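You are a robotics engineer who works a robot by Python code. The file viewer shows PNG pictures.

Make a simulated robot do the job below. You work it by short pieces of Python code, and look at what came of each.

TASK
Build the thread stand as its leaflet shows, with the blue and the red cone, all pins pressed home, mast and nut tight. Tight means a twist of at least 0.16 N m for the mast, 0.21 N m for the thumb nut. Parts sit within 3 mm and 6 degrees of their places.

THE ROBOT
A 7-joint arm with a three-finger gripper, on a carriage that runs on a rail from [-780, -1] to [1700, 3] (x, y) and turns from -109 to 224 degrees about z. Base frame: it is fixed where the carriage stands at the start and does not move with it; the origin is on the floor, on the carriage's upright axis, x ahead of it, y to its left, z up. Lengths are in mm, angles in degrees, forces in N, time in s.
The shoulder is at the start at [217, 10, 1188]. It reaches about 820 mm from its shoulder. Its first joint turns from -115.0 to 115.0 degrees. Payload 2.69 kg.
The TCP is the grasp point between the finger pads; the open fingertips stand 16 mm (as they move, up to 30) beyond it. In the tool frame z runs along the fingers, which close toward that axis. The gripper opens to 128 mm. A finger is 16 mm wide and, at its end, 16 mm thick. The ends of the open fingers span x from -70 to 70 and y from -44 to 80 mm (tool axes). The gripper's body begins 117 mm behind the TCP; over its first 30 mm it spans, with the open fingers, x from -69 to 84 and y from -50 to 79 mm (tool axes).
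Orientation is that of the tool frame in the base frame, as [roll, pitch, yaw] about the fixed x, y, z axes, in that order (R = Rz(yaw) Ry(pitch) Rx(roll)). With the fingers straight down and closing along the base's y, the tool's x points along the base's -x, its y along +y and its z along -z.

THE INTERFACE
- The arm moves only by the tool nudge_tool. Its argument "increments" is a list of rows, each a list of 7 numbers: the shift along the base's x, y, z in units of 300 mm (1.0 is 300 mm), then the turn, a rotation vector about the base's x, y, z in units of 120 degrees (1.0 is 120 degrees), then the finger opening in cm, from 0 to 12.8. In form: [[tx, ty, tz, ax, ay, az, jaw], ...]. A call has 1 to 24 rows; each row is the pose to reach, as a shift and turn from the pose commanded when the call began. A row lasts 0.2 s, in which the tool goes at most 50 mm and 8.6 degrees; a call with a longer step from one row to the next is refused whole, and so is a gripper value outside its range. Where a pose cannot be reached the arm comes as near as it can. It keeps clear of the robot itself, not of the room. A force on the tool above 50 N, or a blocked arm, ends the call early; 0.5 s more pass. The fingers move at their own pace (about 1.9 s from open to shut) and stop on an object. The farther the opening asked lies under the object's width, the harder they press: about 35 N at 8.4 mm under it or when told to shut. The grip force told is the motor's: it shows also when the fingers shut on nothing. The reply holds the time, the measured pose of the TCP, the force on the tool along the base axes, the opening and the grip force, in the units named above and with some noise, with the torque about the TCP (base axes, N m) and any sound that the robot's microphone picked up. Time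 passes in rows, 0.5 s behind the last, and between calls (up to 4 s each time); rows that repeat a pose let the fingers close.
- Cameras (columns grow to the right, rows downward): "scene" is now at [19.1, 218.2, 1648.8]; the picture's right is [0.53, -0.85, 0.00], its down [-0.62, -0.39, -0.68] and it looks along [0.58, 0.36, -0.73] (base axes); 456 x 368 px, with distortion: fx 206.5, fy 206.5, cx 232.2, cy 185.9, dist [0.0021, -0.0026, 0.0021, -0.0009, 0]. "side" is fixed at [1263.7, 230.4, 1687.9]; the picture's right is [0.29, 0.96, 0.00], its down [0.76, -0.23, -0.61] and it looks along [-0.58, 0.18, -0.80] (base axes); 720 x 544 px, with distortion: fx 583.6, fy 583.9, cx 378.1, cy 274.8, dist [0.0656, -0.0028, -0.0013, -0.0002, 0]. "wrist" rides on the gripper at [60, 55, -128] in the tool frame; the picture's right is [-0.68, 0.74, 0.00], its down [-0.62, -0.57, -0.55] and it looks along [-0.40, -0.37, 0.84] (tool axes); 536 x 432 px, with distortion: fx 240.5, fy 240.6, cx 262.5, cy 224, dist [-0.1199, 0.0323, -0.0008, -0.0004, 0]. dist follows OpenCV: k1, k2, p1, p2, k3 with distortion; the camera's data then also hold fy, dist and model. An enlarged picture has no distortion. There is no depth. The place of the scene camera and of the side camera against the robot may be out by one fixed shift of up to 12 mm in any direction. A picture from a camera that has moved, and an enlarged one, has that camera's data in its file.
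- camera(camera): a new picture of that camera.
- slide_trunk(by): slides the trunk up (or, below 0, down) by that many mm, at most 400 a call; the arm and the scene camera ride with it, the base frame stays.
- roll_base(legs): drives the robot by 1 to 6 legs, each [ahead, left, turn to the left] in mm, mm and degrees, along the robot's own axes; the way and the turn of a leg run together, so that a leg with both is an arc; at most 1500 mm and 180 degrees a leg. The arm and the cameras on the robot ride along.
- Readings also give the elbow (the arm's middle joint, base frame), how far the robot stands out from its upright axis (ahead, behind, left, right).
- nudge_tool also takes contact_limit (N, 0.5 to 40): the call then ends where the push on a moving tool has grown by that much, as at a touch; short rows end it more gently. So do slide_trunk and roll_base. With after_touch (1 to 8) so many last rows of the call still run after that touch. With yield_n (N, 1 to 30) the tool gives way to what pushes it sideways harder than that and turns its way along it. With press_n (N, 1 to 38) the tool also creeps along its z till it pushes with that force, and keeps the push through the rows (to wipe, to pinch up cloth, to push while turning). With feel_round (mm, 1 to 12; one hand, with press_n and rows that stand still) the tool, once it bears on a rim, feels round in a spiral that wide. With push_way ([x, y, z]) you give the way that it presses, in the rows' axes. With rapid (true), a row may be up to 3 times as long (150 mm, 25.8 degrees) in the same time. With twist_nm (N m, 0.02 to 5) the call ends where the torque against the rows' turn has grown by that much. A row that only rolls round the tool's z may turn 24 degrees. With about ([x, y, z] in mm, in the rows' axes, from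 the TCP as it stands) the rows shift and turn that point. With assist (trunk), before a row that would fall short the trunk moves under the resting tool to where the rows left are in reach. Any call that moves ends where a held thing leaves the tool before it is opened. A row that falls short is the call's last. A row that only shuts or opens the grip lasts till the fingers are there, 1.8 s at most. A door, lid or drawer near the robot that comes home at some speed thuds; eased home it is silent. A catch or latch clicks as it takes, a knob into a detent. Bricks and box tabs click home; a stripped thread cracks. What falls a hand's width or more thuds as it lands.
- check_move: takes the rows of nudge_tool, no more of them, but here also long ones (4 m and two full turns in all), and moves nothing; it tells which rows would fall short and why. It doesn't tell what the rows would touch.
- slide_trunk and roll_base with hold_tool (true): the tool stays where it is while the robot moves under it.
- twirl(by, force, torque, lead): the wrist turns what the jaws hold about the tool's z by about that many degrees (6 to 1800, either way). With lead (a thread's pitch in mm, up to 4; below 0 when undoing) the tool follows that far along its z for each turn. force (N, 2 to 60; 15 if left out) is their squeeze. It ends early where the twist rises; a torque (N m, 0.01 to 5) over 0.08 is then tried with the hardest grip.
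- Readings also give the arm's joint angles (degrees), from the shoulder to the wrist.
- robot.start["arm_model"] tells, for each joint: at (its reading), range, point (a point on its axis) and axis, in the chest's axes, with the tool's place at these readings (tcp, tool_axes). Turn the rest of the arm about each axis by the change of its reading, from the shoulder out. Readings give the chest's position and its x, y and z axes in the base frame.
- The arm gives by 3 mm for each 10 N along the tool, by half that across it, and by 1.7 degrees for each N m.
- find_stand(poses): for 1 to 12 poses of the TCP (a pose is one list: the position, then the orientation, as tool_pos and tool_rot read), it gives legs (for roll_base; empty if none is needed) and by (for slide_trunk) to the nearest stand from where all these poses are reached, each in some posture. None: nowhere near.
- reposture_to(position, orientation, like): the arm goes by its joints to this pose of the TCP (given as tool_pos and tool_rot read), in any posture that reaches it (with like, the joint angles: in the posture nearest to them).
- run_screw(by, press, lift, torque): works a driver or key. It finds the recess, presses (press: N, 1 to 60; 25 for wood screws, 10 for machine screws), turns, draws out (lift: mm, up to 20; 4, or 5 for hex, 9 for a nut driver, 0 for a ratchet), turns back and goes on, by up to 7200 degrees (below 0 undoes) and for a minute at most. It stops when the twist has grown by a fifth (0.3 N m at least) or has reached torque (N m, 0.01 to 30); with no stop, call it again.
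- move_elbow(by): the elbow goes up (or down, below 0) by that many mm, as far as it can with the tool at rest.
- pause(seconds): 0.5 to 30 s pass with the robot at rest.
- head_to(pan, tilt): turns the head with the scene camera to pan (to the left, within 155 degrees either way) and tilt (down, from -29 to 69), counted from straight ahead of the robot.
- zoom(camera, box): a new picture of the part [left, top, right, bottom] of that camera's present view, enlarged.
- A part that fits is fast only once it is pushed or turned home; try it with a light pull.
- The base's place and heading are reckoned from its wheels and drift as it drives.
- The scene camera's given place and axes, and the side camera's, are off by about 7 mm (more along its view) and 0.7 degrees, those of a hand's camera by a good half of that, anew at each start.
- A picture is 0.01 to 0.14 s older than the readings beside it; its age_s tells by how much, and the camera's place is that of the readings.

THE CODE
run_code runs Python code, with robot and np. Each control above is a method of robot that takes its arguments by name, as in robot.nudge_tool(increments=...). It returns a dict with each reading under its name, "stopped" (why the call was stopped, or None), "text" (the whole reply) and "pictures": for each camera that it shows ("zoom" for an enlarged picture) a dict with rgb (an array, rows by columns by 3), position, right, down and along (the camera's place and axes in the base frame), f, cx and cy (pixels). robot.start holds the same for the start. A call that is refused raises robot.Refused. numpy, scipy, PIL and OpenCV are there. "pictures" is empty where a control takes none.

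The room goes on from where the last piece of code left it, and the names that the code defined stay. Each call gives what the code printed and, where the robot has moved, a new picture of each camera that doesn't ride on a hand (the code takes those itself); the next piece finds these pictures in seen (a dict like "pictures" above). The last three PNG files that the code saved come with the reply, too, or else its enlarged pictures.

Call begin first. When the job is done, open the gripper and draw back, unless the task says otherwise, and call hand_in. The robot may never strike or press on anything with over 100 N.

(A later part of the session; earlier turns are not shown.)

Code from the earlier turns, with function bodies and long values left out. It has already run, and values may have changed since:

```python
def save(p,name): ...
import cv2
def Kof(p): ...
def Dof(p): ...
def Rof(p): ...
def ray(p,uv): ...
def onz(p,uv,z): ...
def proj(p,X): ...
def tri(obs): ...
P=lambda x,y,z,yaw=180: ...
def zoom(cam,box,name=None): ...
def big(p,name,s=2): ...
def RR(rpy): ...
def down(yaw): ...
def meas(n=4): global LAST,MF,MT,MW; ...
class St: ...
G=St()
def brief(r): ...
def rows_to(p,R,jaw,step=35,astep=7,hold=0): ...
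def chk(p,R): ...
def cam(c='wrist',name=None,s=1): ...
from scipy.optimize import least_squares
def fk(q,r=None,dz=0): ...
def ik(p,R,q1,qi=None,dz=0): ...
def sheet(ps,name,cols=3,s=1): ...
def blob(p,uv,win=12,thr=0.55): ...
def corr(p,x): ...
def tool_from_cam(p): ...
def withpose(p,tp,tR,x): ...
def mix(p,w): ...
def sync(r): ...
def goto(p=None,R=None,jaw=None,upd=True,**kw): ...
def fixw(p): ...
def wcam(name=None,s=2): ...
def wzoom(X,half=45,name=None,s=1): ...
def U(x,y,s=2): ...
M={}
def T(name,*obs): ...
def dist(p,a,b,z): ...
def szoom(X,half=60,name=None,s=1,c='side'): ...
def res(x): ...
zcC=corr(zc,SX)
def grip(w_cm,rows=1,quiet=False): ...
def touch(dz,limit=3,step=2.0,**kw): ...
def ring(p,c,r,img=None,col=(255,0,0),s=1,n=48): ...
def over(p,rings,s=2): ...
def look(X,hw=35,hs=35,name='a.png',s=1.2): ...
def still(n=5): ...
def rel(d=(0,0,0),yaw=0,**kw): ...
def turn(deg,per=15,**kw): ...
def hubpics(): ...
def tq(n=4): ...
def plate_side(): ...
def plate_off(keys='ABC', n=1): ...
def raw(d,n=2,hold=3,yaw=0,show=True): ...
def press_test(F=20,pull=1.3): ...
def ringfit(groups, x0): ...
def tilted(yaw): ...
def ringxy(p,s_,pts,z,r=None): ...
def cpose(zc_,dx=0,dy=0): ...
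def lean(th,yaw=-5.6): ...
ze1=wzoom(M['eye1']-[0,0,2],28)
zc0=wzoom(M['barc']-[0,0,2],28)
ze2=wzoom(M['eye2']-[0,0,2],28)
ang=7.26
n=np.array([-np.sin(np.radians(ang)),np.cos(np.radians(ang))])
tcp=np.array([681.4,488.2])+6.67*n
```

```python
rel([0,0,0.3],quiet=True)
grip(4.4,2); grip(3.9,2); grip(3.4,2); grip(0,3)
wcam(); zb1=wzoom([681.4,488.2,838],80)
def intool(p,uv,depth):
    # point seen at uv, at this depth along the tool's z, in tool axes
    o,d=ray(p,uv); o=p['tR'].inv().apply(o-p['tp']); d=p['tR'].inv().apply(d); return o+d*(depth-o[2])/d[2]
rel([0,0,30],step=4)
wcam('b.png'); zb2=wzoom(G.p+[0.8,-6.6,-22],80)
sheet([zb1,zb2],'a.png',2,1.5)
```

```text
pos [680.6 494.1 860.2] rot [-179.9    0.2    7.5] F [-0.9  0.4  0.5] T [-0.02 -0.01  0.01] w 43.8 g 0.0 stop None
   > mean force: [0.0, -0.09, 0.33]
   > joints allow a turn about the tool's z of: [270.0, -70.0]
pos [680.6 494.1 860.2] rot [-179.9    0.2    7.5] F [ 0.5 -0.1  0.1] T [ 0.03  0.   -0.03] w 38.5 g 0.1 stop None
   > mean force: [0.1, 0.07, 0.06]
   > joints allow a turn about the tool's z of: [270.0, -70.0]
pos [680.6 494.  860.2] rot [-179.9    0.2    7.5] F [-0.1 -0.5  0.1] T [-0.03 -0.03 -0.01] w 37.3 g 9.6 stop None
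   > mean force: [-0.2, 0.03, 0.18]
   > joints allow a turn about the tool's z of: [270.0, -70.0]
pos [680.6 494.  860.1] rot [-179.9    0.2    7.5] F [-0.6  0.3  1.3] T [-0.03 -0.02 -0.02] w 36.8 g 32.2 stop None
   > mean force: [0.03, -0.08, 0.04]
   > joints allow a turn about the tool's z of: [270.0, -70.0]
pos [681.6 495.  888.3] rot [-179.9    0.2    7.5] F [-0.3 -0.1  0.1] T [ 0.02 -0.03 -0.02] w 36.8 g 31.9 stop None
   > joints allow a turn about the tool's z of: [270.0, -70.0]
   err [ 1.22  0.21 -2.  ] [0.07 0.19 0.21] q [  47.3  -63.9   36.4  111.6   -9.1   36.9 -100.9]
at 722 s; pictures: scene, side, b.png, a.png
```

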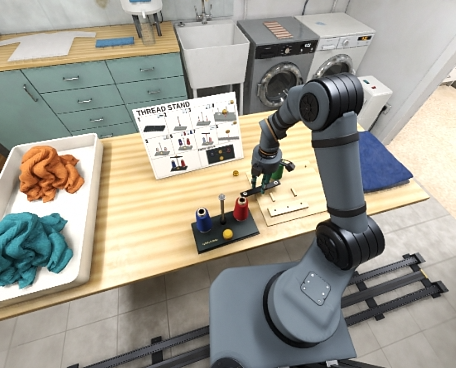

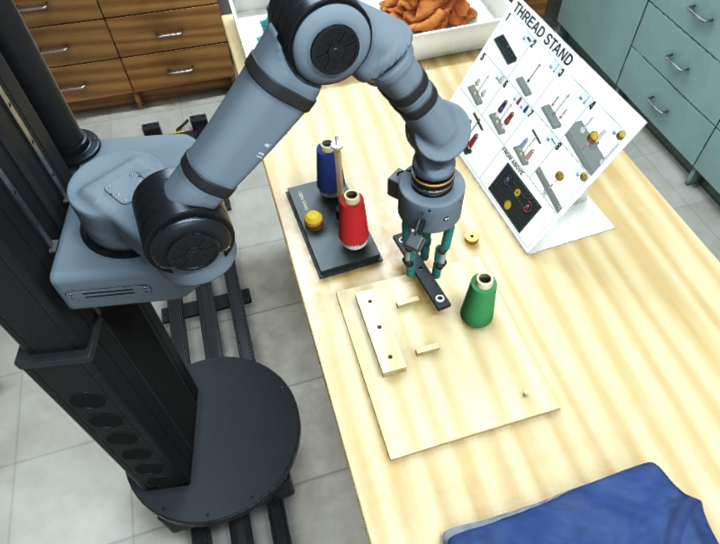

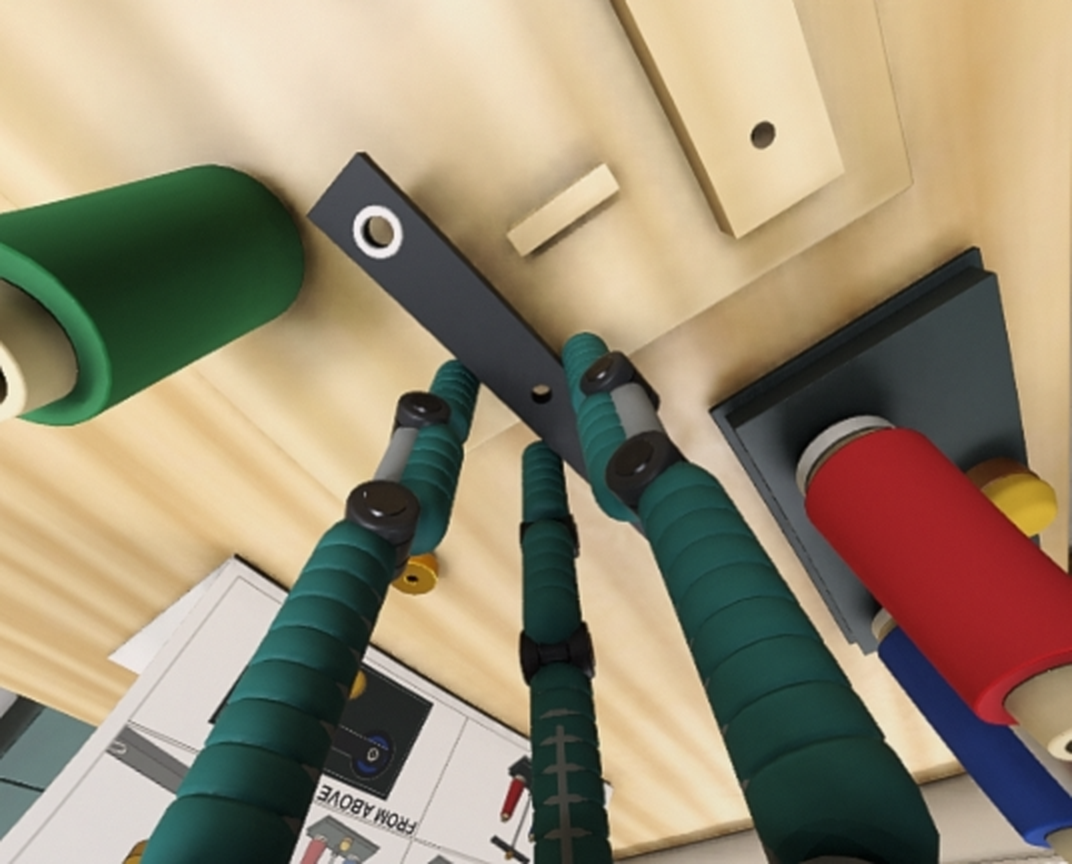

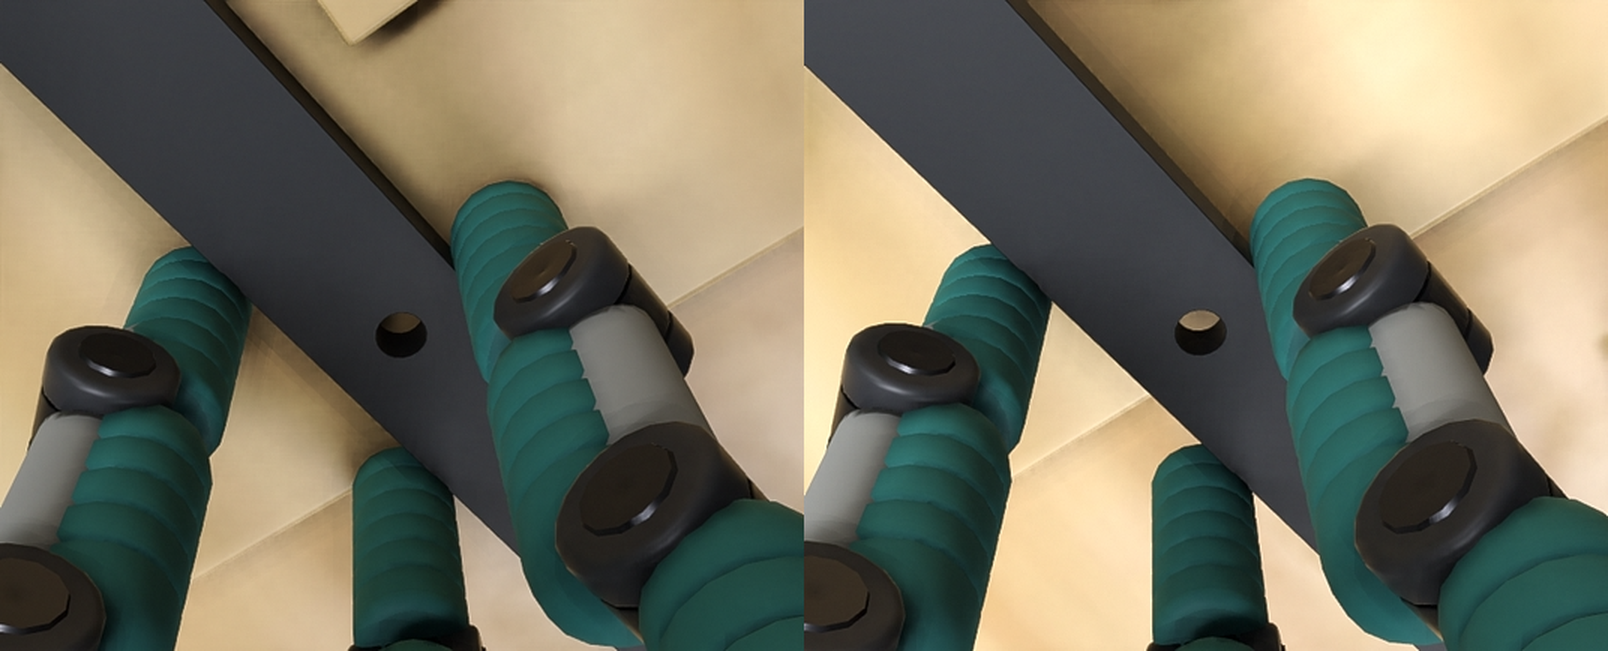

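```python
hb=intool(zb2,U(1200-804,332,1.5),22.2); print('hole in tool',hb)
goto([680,480,1000],ang,step=20,quiet=True)
goto([660,470,1115],3.64,step=20,quiet=True)
goto([475,425,1110],3.64,step=20,quiet=True)
goto([475,425,1090],3.64,step=10,quiet=True)
wcam('b.png'); zs1=wzoom([496,393.5,1032],40); ss=szoom([496,393.5,1040],35)
sheet([zs1,ss],'a.png',2,1.3)
```

```text
hole in tool [-0.37  5.79 22.2 ]
at 729 s; pictures: scene, side, b.png, a.png
```

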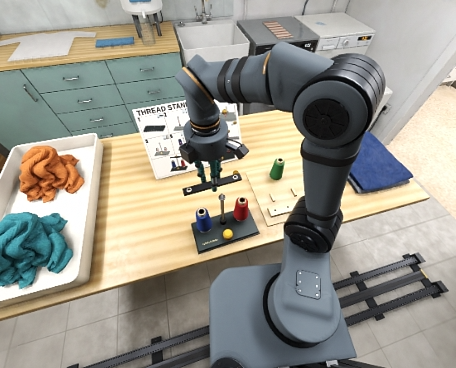

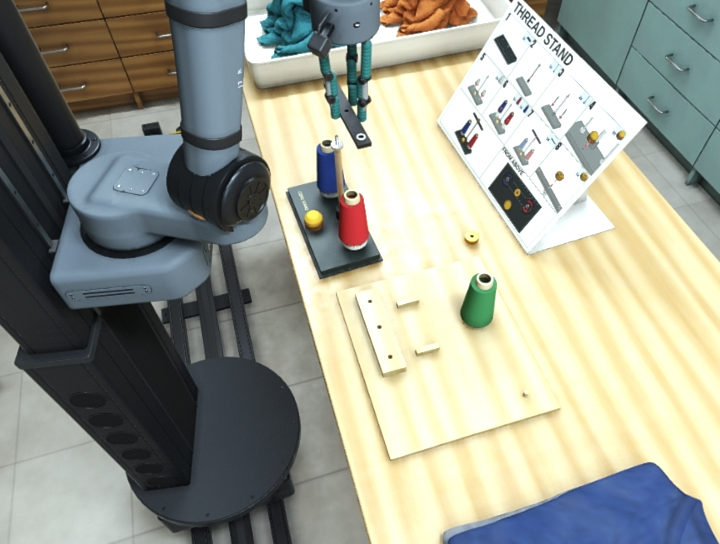

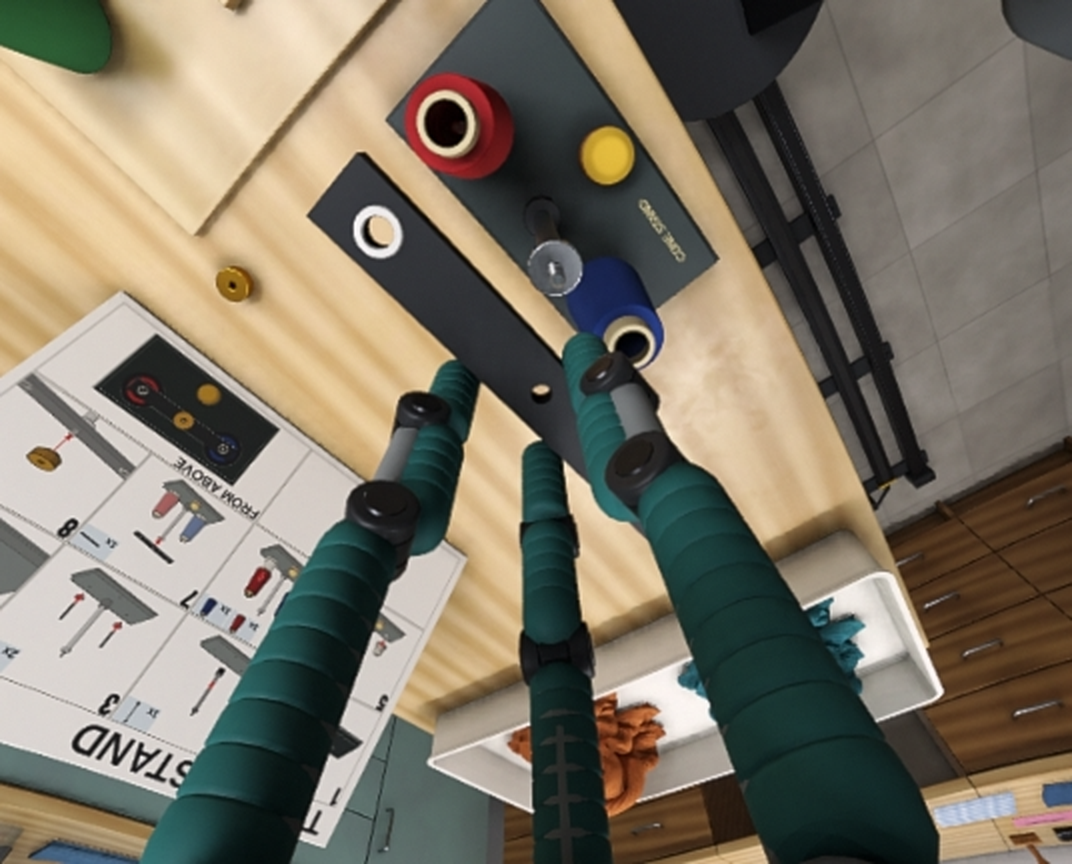

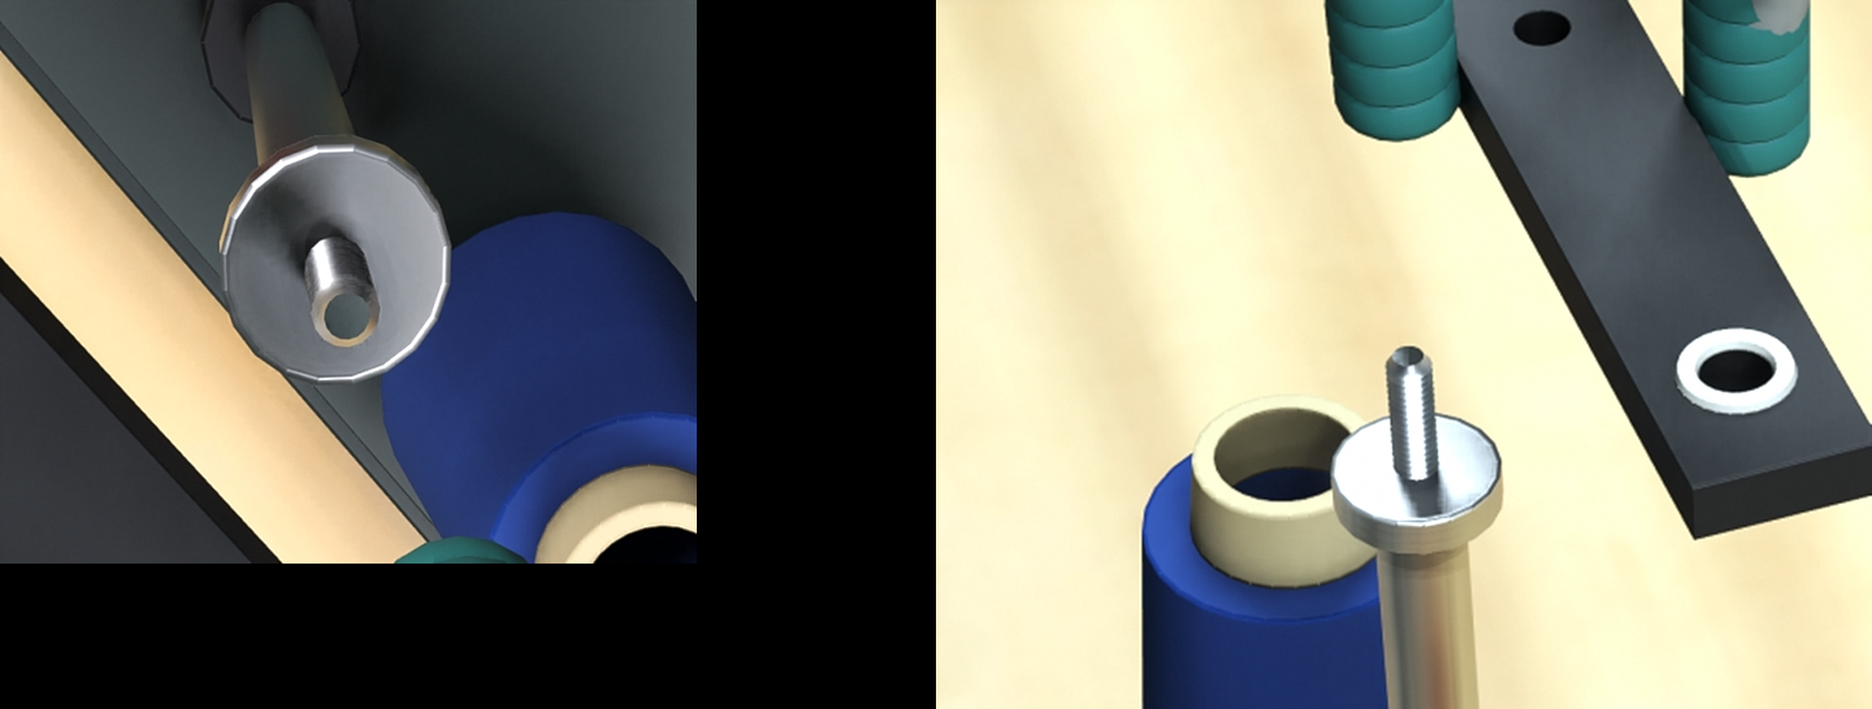

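```python
Xs=T('studtop',(zs1,U(347,316,1.3)),(ss,U(1408-936,356,1.3))); Xc=T('studcol',(zs1,U(337,262,1.3)),(ss,U(1416-936,470,1.3)))
print(onz(zs1,U(347,316,1.3),1041),onz(zs1,U(337,262,1.3),1022.5))
zh=wzoom(G.W['tp']+G.W['tR'].apply(hb),30); b=blob(zh,proj(zh,G.W['tp']+G.W['tR'].apply(hb))[0],90,0.6); print(b)
Hh=G.W['tp']+G.W['tR'].apply(hb); print('hole by wrist',Hh,'side',onz(ss,U(1542-936,28,1.3),Hh[2]))
T('holetri',(ss,U(1542-936,28,1.3)),(G.W,U(541,393)))
d=Xs[:2]-Hh[:2]; print(d)
rel([d[0],d[1],-12],step=8,quiet=True)
still(3)
ss2=szoom([496,393.5,1045],30); wcam(); zs2=wzoom([496,393.5,1045],50)
tp=G.W['tp']
sheet([over(zs2,[(Xs,2),(Xc,10.7),([*Xs[:2],tp[2]-22.2],3.55)],1.3),over(ss2,[(Xs,2),([*Xs[:2],tp[2]-22.2],3.55),([*Xs[:2],tp[2]-30.2],3.55)],1.3)],'a.png',2,1)
```

```text
studtop [ 495.84  394.04 1039.5 ] [0.01, 0.01]
studcol [ 496.15  393.71 1021.49] [0.16, 0.16]
[ 496.2   393.91 1041.  ] [ 496.34  393.46 1022.5 ]
[ 265.61  232.3  3799.59]
hole by wrist [ 474.78  418.89 1067.65] side [ 473.42  418.96 1067.65]
holetri [ 476.55  418.14 1070.04] [0.1, 0.1]
[ 21.07 -24.85]
pos [ 495.6  399.7 1077.3] rot [180.    0.    3.6] F [-0.3  0.3 -0.7] T [-0.02  0.02 -0.01] w 36.8 g 31.6 stop None
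   > mean force: [0.09, 0.06, -0.12]
   > joints allow a turn about the tool's z of: [250.0, -90.0]
at 731 s; pictures: scene, side, a.png
```

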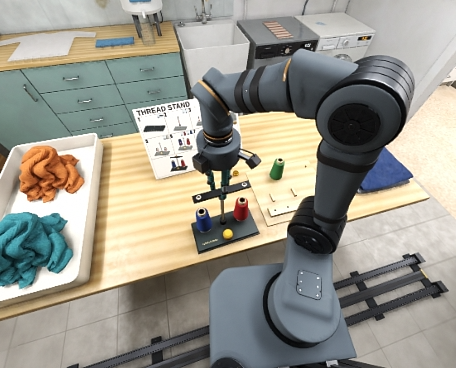

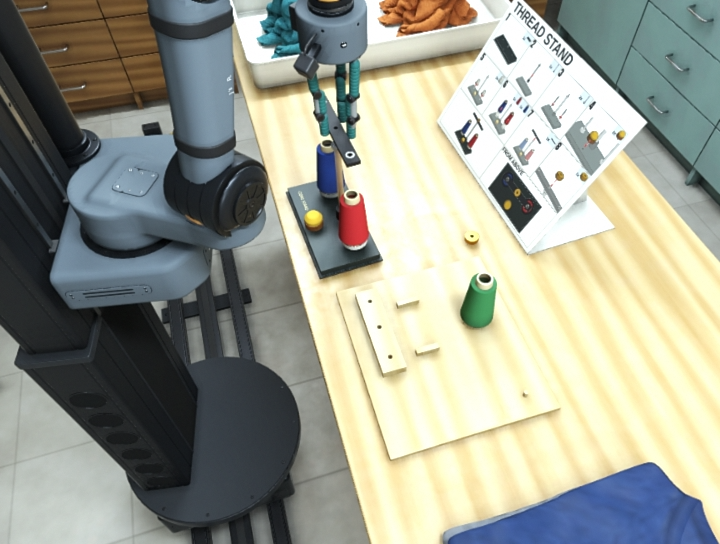

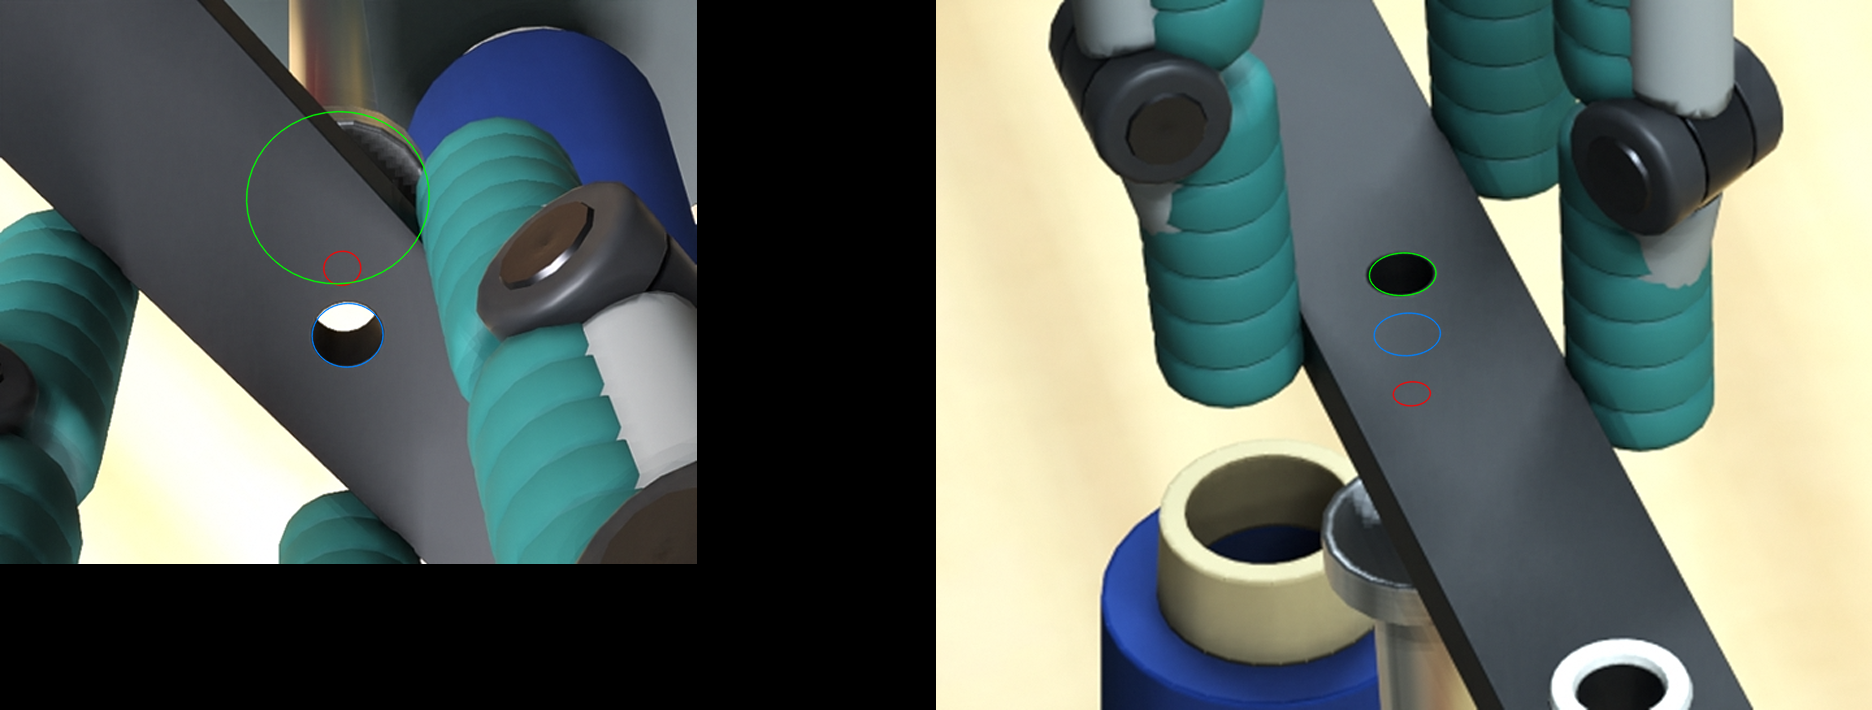

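```python
rel([-0.3,0.3,0],quiet=True)
r=touch(-16,3,0.7); still(3)
if not r['stopped']: r=touch(-14,3,0.6); still(3)
za,sa=look([496,393.5,1035],50,30)
```

```text
pos [ 495.4  400.2 1061.9] rot [180.    0.    3.6] F [ 0.1  0.4 -1.3] T [ 0.04 -0.03  0.01] w 36.8 g 31.6 stop None
   > joints allow a turn about the tool's z of: [250.0, -100.0]
pos [ 495.4  400.1 1061.9] rot [180.    0.    3.6] F [-0.7 -0.7 -0.3] T [ 0.03 -0.02 -0.02] w 36.8 g 31.9 stop None
   > mean force: [-0.24, -0.32, -0.32]
   > joints allow a turn about the tool's z of: [250.0, -100.0]
pos [ 496.5  402.  1050.4] rot [180.    0.    3.6] F [0.4 0.3 0.6] T [ 0.    0.03 -0.04] w 36.8 g 31.6 stop stopped in row 21: the force on the tool changed by as much as was asked; the commanded pose now lies on the row's line, as far along as the tool got
   > joints allow a turn about the tool's z of: [250.0, -100.0]
   > stopped in row 21: the force on the tool changed by as much as was asked; the commanded pose now lies on the row's line, as far along as the tool got
pos [ 496.5  402.  1050.4] rot [180.    0.    3.6] F [-0.2  0.5 -0.4] T [-0.02  0.03  0.02] w 36.8 g 31.8 stop None
   > mean force: [0.06, -0.16, 0.26]
   > joints allow a turn about the tool's z of: [250.0, -100.0]
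at 742 s; pictures: scene, side, a.png
```

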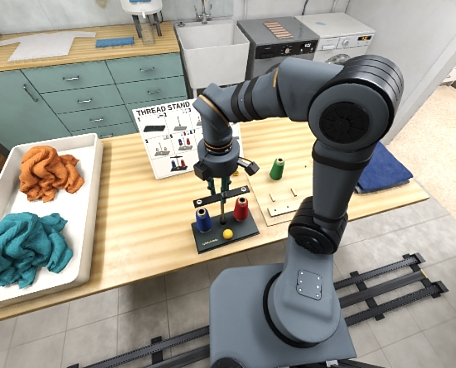

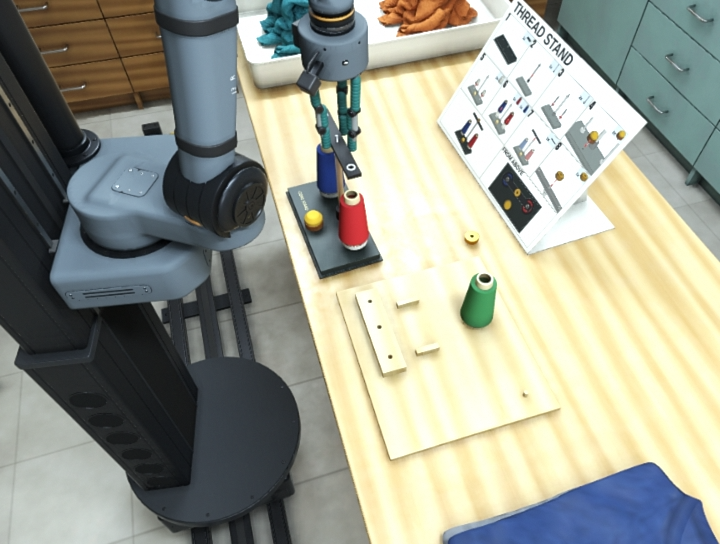

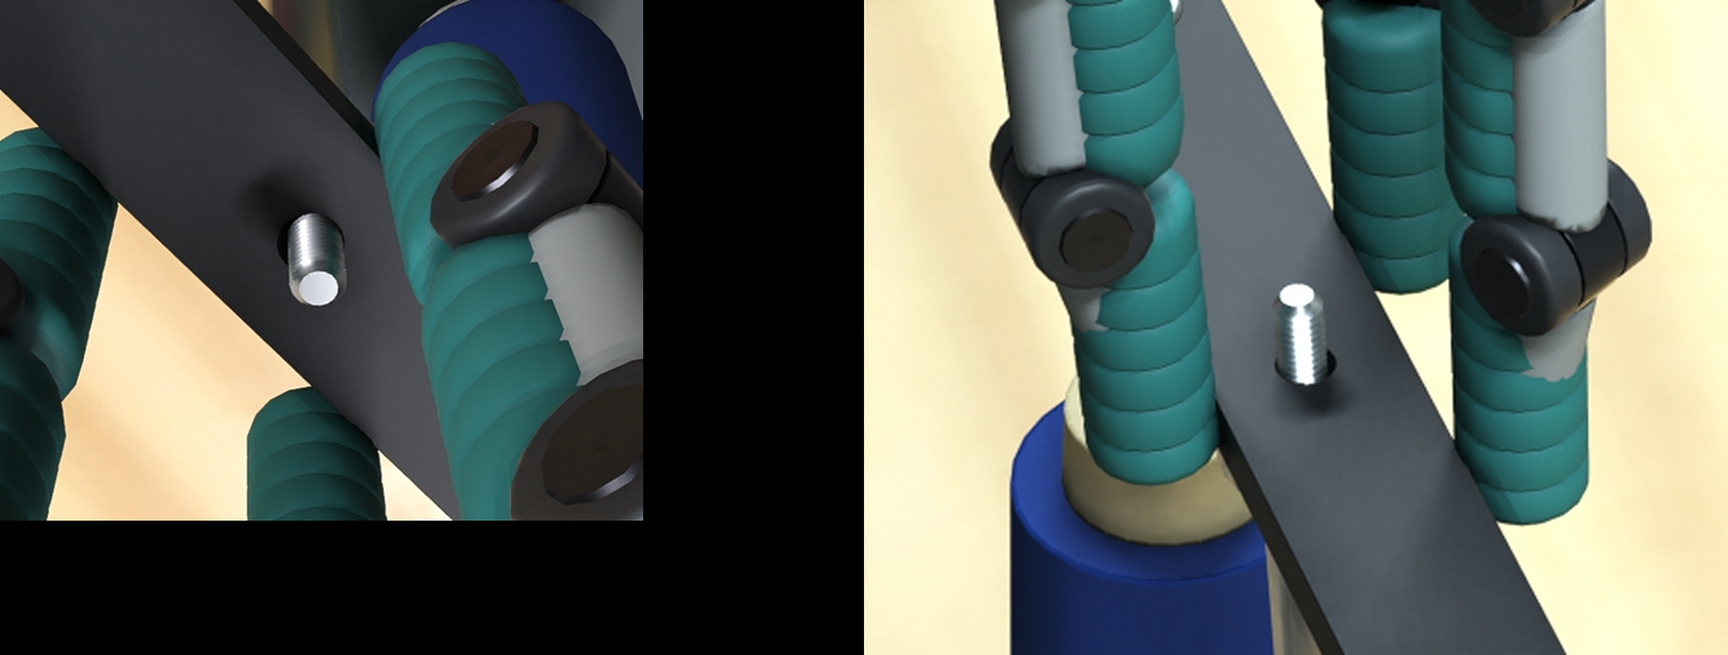

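```python
grip(4.2,2); grip(5.4,2)
goto(G.p+[0,0,50],step=5,quiet=True)
goto([560,520,1120],-30,quiet=True)
def bar_side(show='a.png'):
    p=szoom([496,393.5,1029],55); out=[]
    for sgn in (-1,1):
        X=np.array([496+sgn*71.6*np.cos(np.radians(3.64)),393.7+sgn*71.6*np.sin(np.radians(3.64)),1029.5])
        g=np.asarray(p['rgb']).astype(float).min(2); uv=proj(p,X)[0]
        yy,xx=np.mgrid[:g.shape[0],:g.shape[1]]
        m=((g>170)&(np.hypot(xx-uv[0],yy-uv[1])<70)).astype(np.uint8)
        cs,hier=cv2.findContours(m,cv2.RETR_CCOMP,cv2.CHAIN_APPROX_NONE); best=None
        for c,h_ in zip(cs,hier[0]):
            if h_[3]>=0 and 250<cv2.contourArea(c)<2500:
                e=cv2.fitEllipse(c); dd=np.hypot(*(np.array(e[0])-uv))
                if best is None or dd<best[0]: best=(dd,e[0])
        out.append(None if best is None else onz(p,best[1],1029.5))
    if show: big(p,show,1.4)
    if all(o is not None for o in out):
        dv=out[1]-out[0]; print('bar',out,'angle',np.degrees(np.arctan2(dv[1],dv[0])),'len',np.linalg.norm(dv),' (plate by side camera 3.62)')
    else: print(out)
bar_side()
goto([614,616,1000],-60,quiet=True)
goto([614,616,930],-60,quiet=True,step=15)
r=goto([614,616,905],-60,jaw=5.0)
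wcam(); zn=wzoom([614,616,832],30,'b.png',1.5)
```

```text
pos [ 496.5  402.  1050.4] rot [180.    0.    3.6] F [-0.6  0.5  0.2] T [ 0.01  0.   -0.01] w 42.1 g 0.0 stop None
   > mean force: [-0.05, -0.34, 0.38]
   > joints allow a turn about the tool's z of: [250.0, -100.0]
pos [ 496.5  402.  1050.4] rot [180.    0.    3.6] F [-0.6 -0.1 -0.4] T [-0.01  0.    0.  ] w 54.5 g 0.0 stop None
   > mean force: [0.09, -0.12, 0.23]
   > joints allow a turn about the tool's z of: [250.0, -100.0]
bar [array([ 423.18,  389.94, 1029.5 ]), array([ 567.18,  399.01, 1029.5 ])] angle 3.6069681670792426 len 144.28394710045688  (plate by side camera 3.62)
pos [613.8 616.3 906.4] rot [-180.    -0.2  -60. ] F [0.1 0.7 0.2] T [-0.01  0.01 -0.03] w 50.4 g 0.1 stop None
   > joints allow a turn about the tool's z of: [210.0, -130.0]
   err [-0.2  0.3  1.4] [-0.17 -0.1   0.  ] q [ 25.7 -44.9  46.9  83.3 -15.8  58.5 -36.7]
at 752 s; pictures: scene, side, a.png, b.png
```

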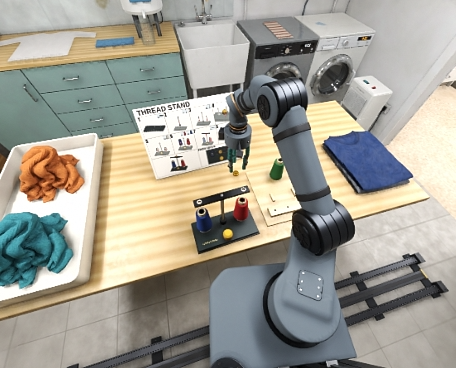

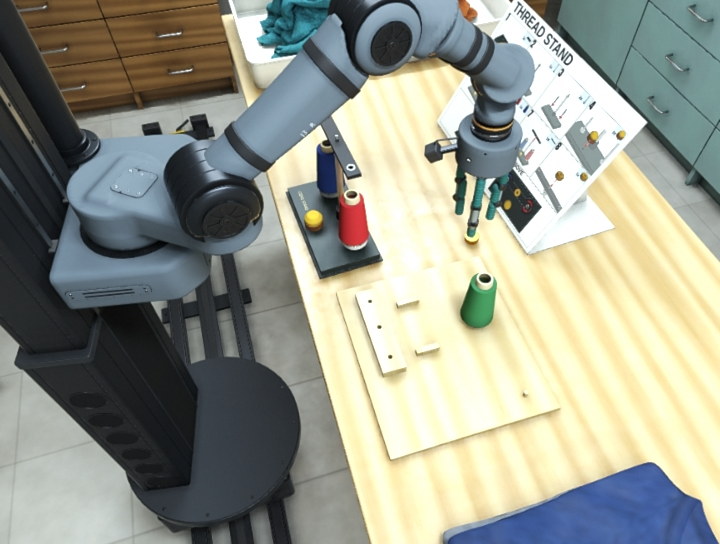

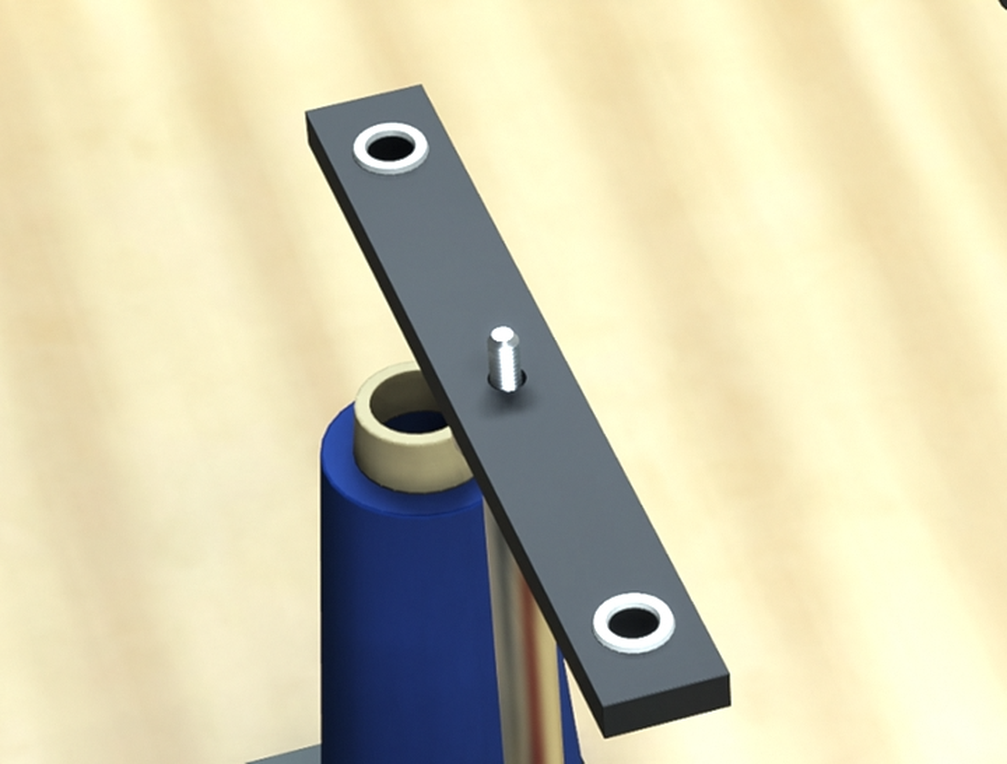

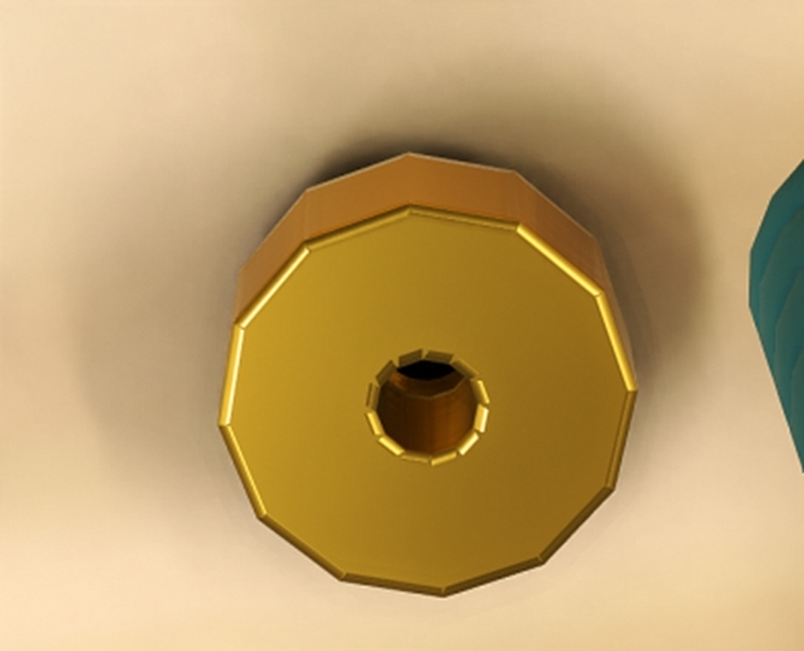

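```python
Xn=T('nut2',(zn,U(428,406,1.5)),(zcC,(552,17)))
top=[(410,205),(520,222),(605,292),(637,390),(614,490),(543,563),(445,596),(340,581),(257,517),(219,425),(234,323),(305,241)]
bot=[(408,152),(515,171),(305,190),(598,238),(240,270)]
for z in (834,836,838):
    c=ringxy(zn,1.5,top,z); print(z,c)
    s=least_squares(lambda x:[np.linalg.norm(onz(zn,U(*q,1.5),x[0])[:2]-c[:2])-c[2] for q in bot],[825.]); print('  bottom',s.x)
    print('  corners',np.sort([np.degrees(np.arctan2(*(onz(zn,U(*q,1.5),z)[:2]-c[:2])[::-1]))%30 for q in top]))
```

```text
nut2 [613.08 618.77 836.87] [0.82, 0.82]
834 [613.39 620.93  13.91]
  bottom [823.87]
  corners [22.6  22.69 22.8  22.85 22.95 23.03 23.07 23.09 23.11 23.12 23.24 23.43]
836 [613.26 620.1   13.77]
  bottom [825.97]
  corners [22.6  22.69 22.8  22.85 22.95 23.03 23.07 23.09 23.11 23.12 23.24 23.43]
838 [613.12 619.27  13.63]
  bottom [828.08]
  corners [22.6  22.69 22.8  22.85 22.95 23.03 23.07 23.09 23.11 23.12 23.24 23.43]
at 752 s; pictures: none, as the robot has not moved
```

```python
nx,ny=613.3,620.1
goto([nx,ny,875],-52,step=8,quiet=True,jaw=4.2,contact_limit=3)
goto([nx,ny,860],-52,step=3,quiet=True,contact_limit=3)
r=touch(-15,2.5,0.7)
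zt_=G.p[2]
rel([0,0,3.2],quiet=True)
wcam(); zn2=wzoom([nx,ny,832],42); tp=G.W['tp']
sheet([over(zn2,[([tp[0],tp[1],835.5],13.8),([tp[0],tp[1],825.5],13.8),([tp[0],tp[1],835.5],3.6)],1.6)],'a.png',1,1); print(tp)
```

```text
pos [614.1 618.9 850.5] rot [-179.9    0.2  -52. ] F [-0.2  0.  -0.6] T [ 0.02 -0.01  0.  ] w 42.2 g 0.2 stop stopped in row 17: the force on the tool changed by as much as was asked; the commanded pose now lies on the row's line, as far along as the tool got
   > joints allow a turn about the tool's z of: [220.0, -130.0]
   > stopped in row 17: the force on the tool changed by as much as was asked; the commanded pose now lies on the row's line, as far along as the tool got
[613.17 619.94 853.51]
at 760 s; pictures: scene, side, a.png
```

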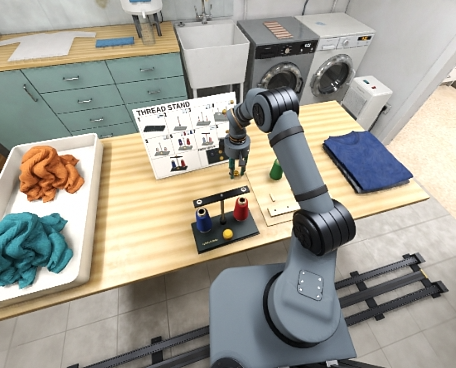

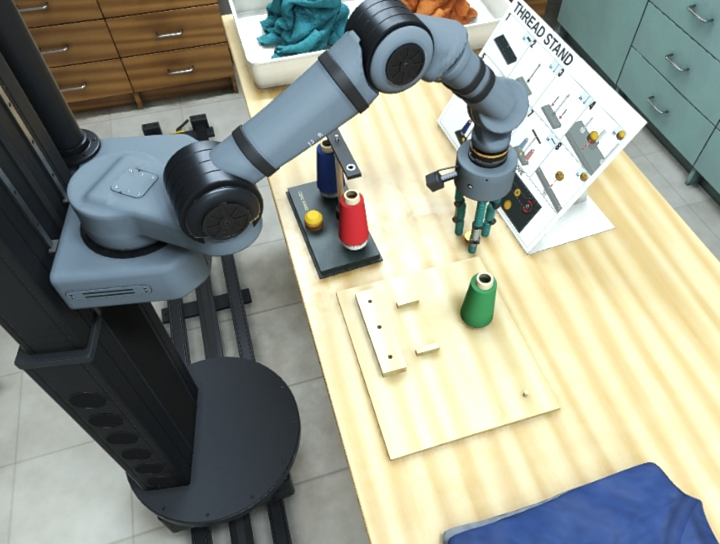

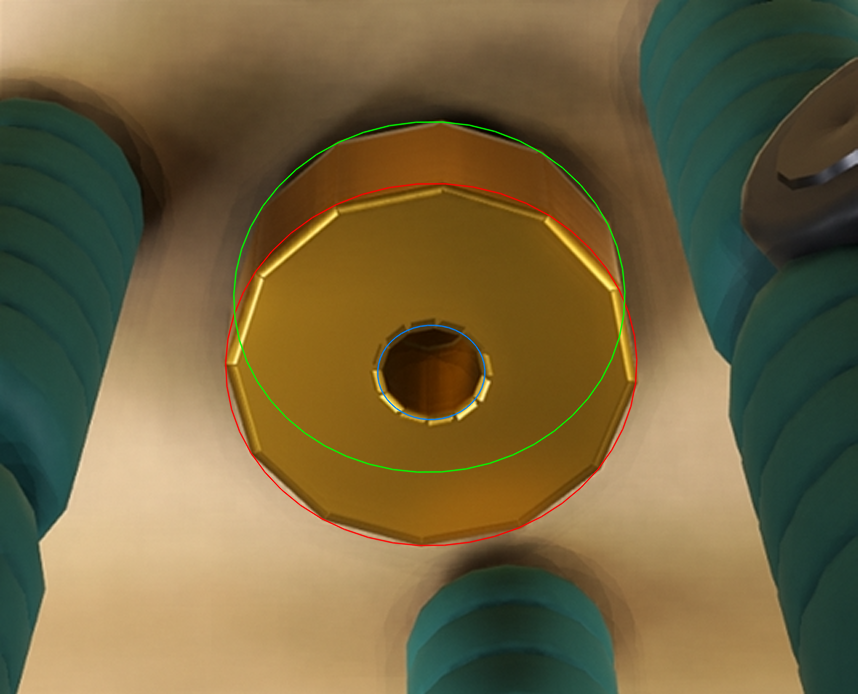

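```python
grip(3.0,2); grip(2.4,2); grip(0,3)
rel([0,0,25],step=4,quiet=True)
wcam(); zn3=wzoom(G.p-[0,0,22],42); tp3=G.W['tp']
goto([610,590,1000],-50,quiet=True,step=25)
goto([580,520,1125],0,quiet=True,step=25)
goto([496,394,1125],60,quiet=True,step=20)
r=goto([496,394,1110],60,step=10)
wcam('b.png'); zs3=wzoom([496,394,1050],50); ss3=szoom([496,394,1060],35); tp=G.W['tp']
sheet([over(zn3,[(tp3-[0,0,18],13.8),(tp3-[0,0,18],3.6)],1.1),over(zs3,[(Xs,2),(tp-[0,0,18],3.6),(tp-[0,0,18],13.8)],1.1),over(ss3,[(Xs,2),([*Xs[:2],tp[2]-18],3.6),([*Xs[:2],tp[2]-28],13.8)],1.1)],'a.png',2,1)
```

```text
pos [613.4 620.8 852.6] rot [-179.9    0.2  -52. ] F [ 0.3 -0.3  0.1] T [0.01 0.02 0.02] w 30.3 g 0.1 stop None
   > mean force: [-0.11, -0.17, -0.04]
   > joints allow a turn about the tool's z of: [220.0, -130.0]
pos [613.4 620.8 852.6] rot [-179.9    0.2  -52. ] F [-0.3 -0.5  0.2] T [-0.03  0.02  0.04] w 26.8 g 6.6 stop None
   > mean force: [0.0, -0.24, 0.37]
   > joints allow a turn about the tool's z of: [220.0, -130.0]
pos [613.4 620.8 852.6] rot [-179.9    0.3  -52. ] F [-0.4  0.8  0.2] T [-0.02 -0.03  0.02] w 26.0 g 32.2 stop None
   > mean force: [-0.02, 0.05, 0.21]
   > joints allow a turn about the tool's z of: [220.0, -130.0]
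pos [ 497.   392.4 1109.2] rot [-179.9    0.1   60. ] F [ 0.4  0.4 -1.2] T [0.   0.01 0.04] w 26.0 g 31.8 stop None
   > joints allow a turn about the tool's z of: [340.0, -30.0]
   err [ 1.  -1.6 -0.8] [-0.04  0.14 -0.  ] q [  20.7  -71.7   -1.   108.4  -24.8   86.1 -134.4]
at 771 s; pictures: scene, side, b.png, a.png
```

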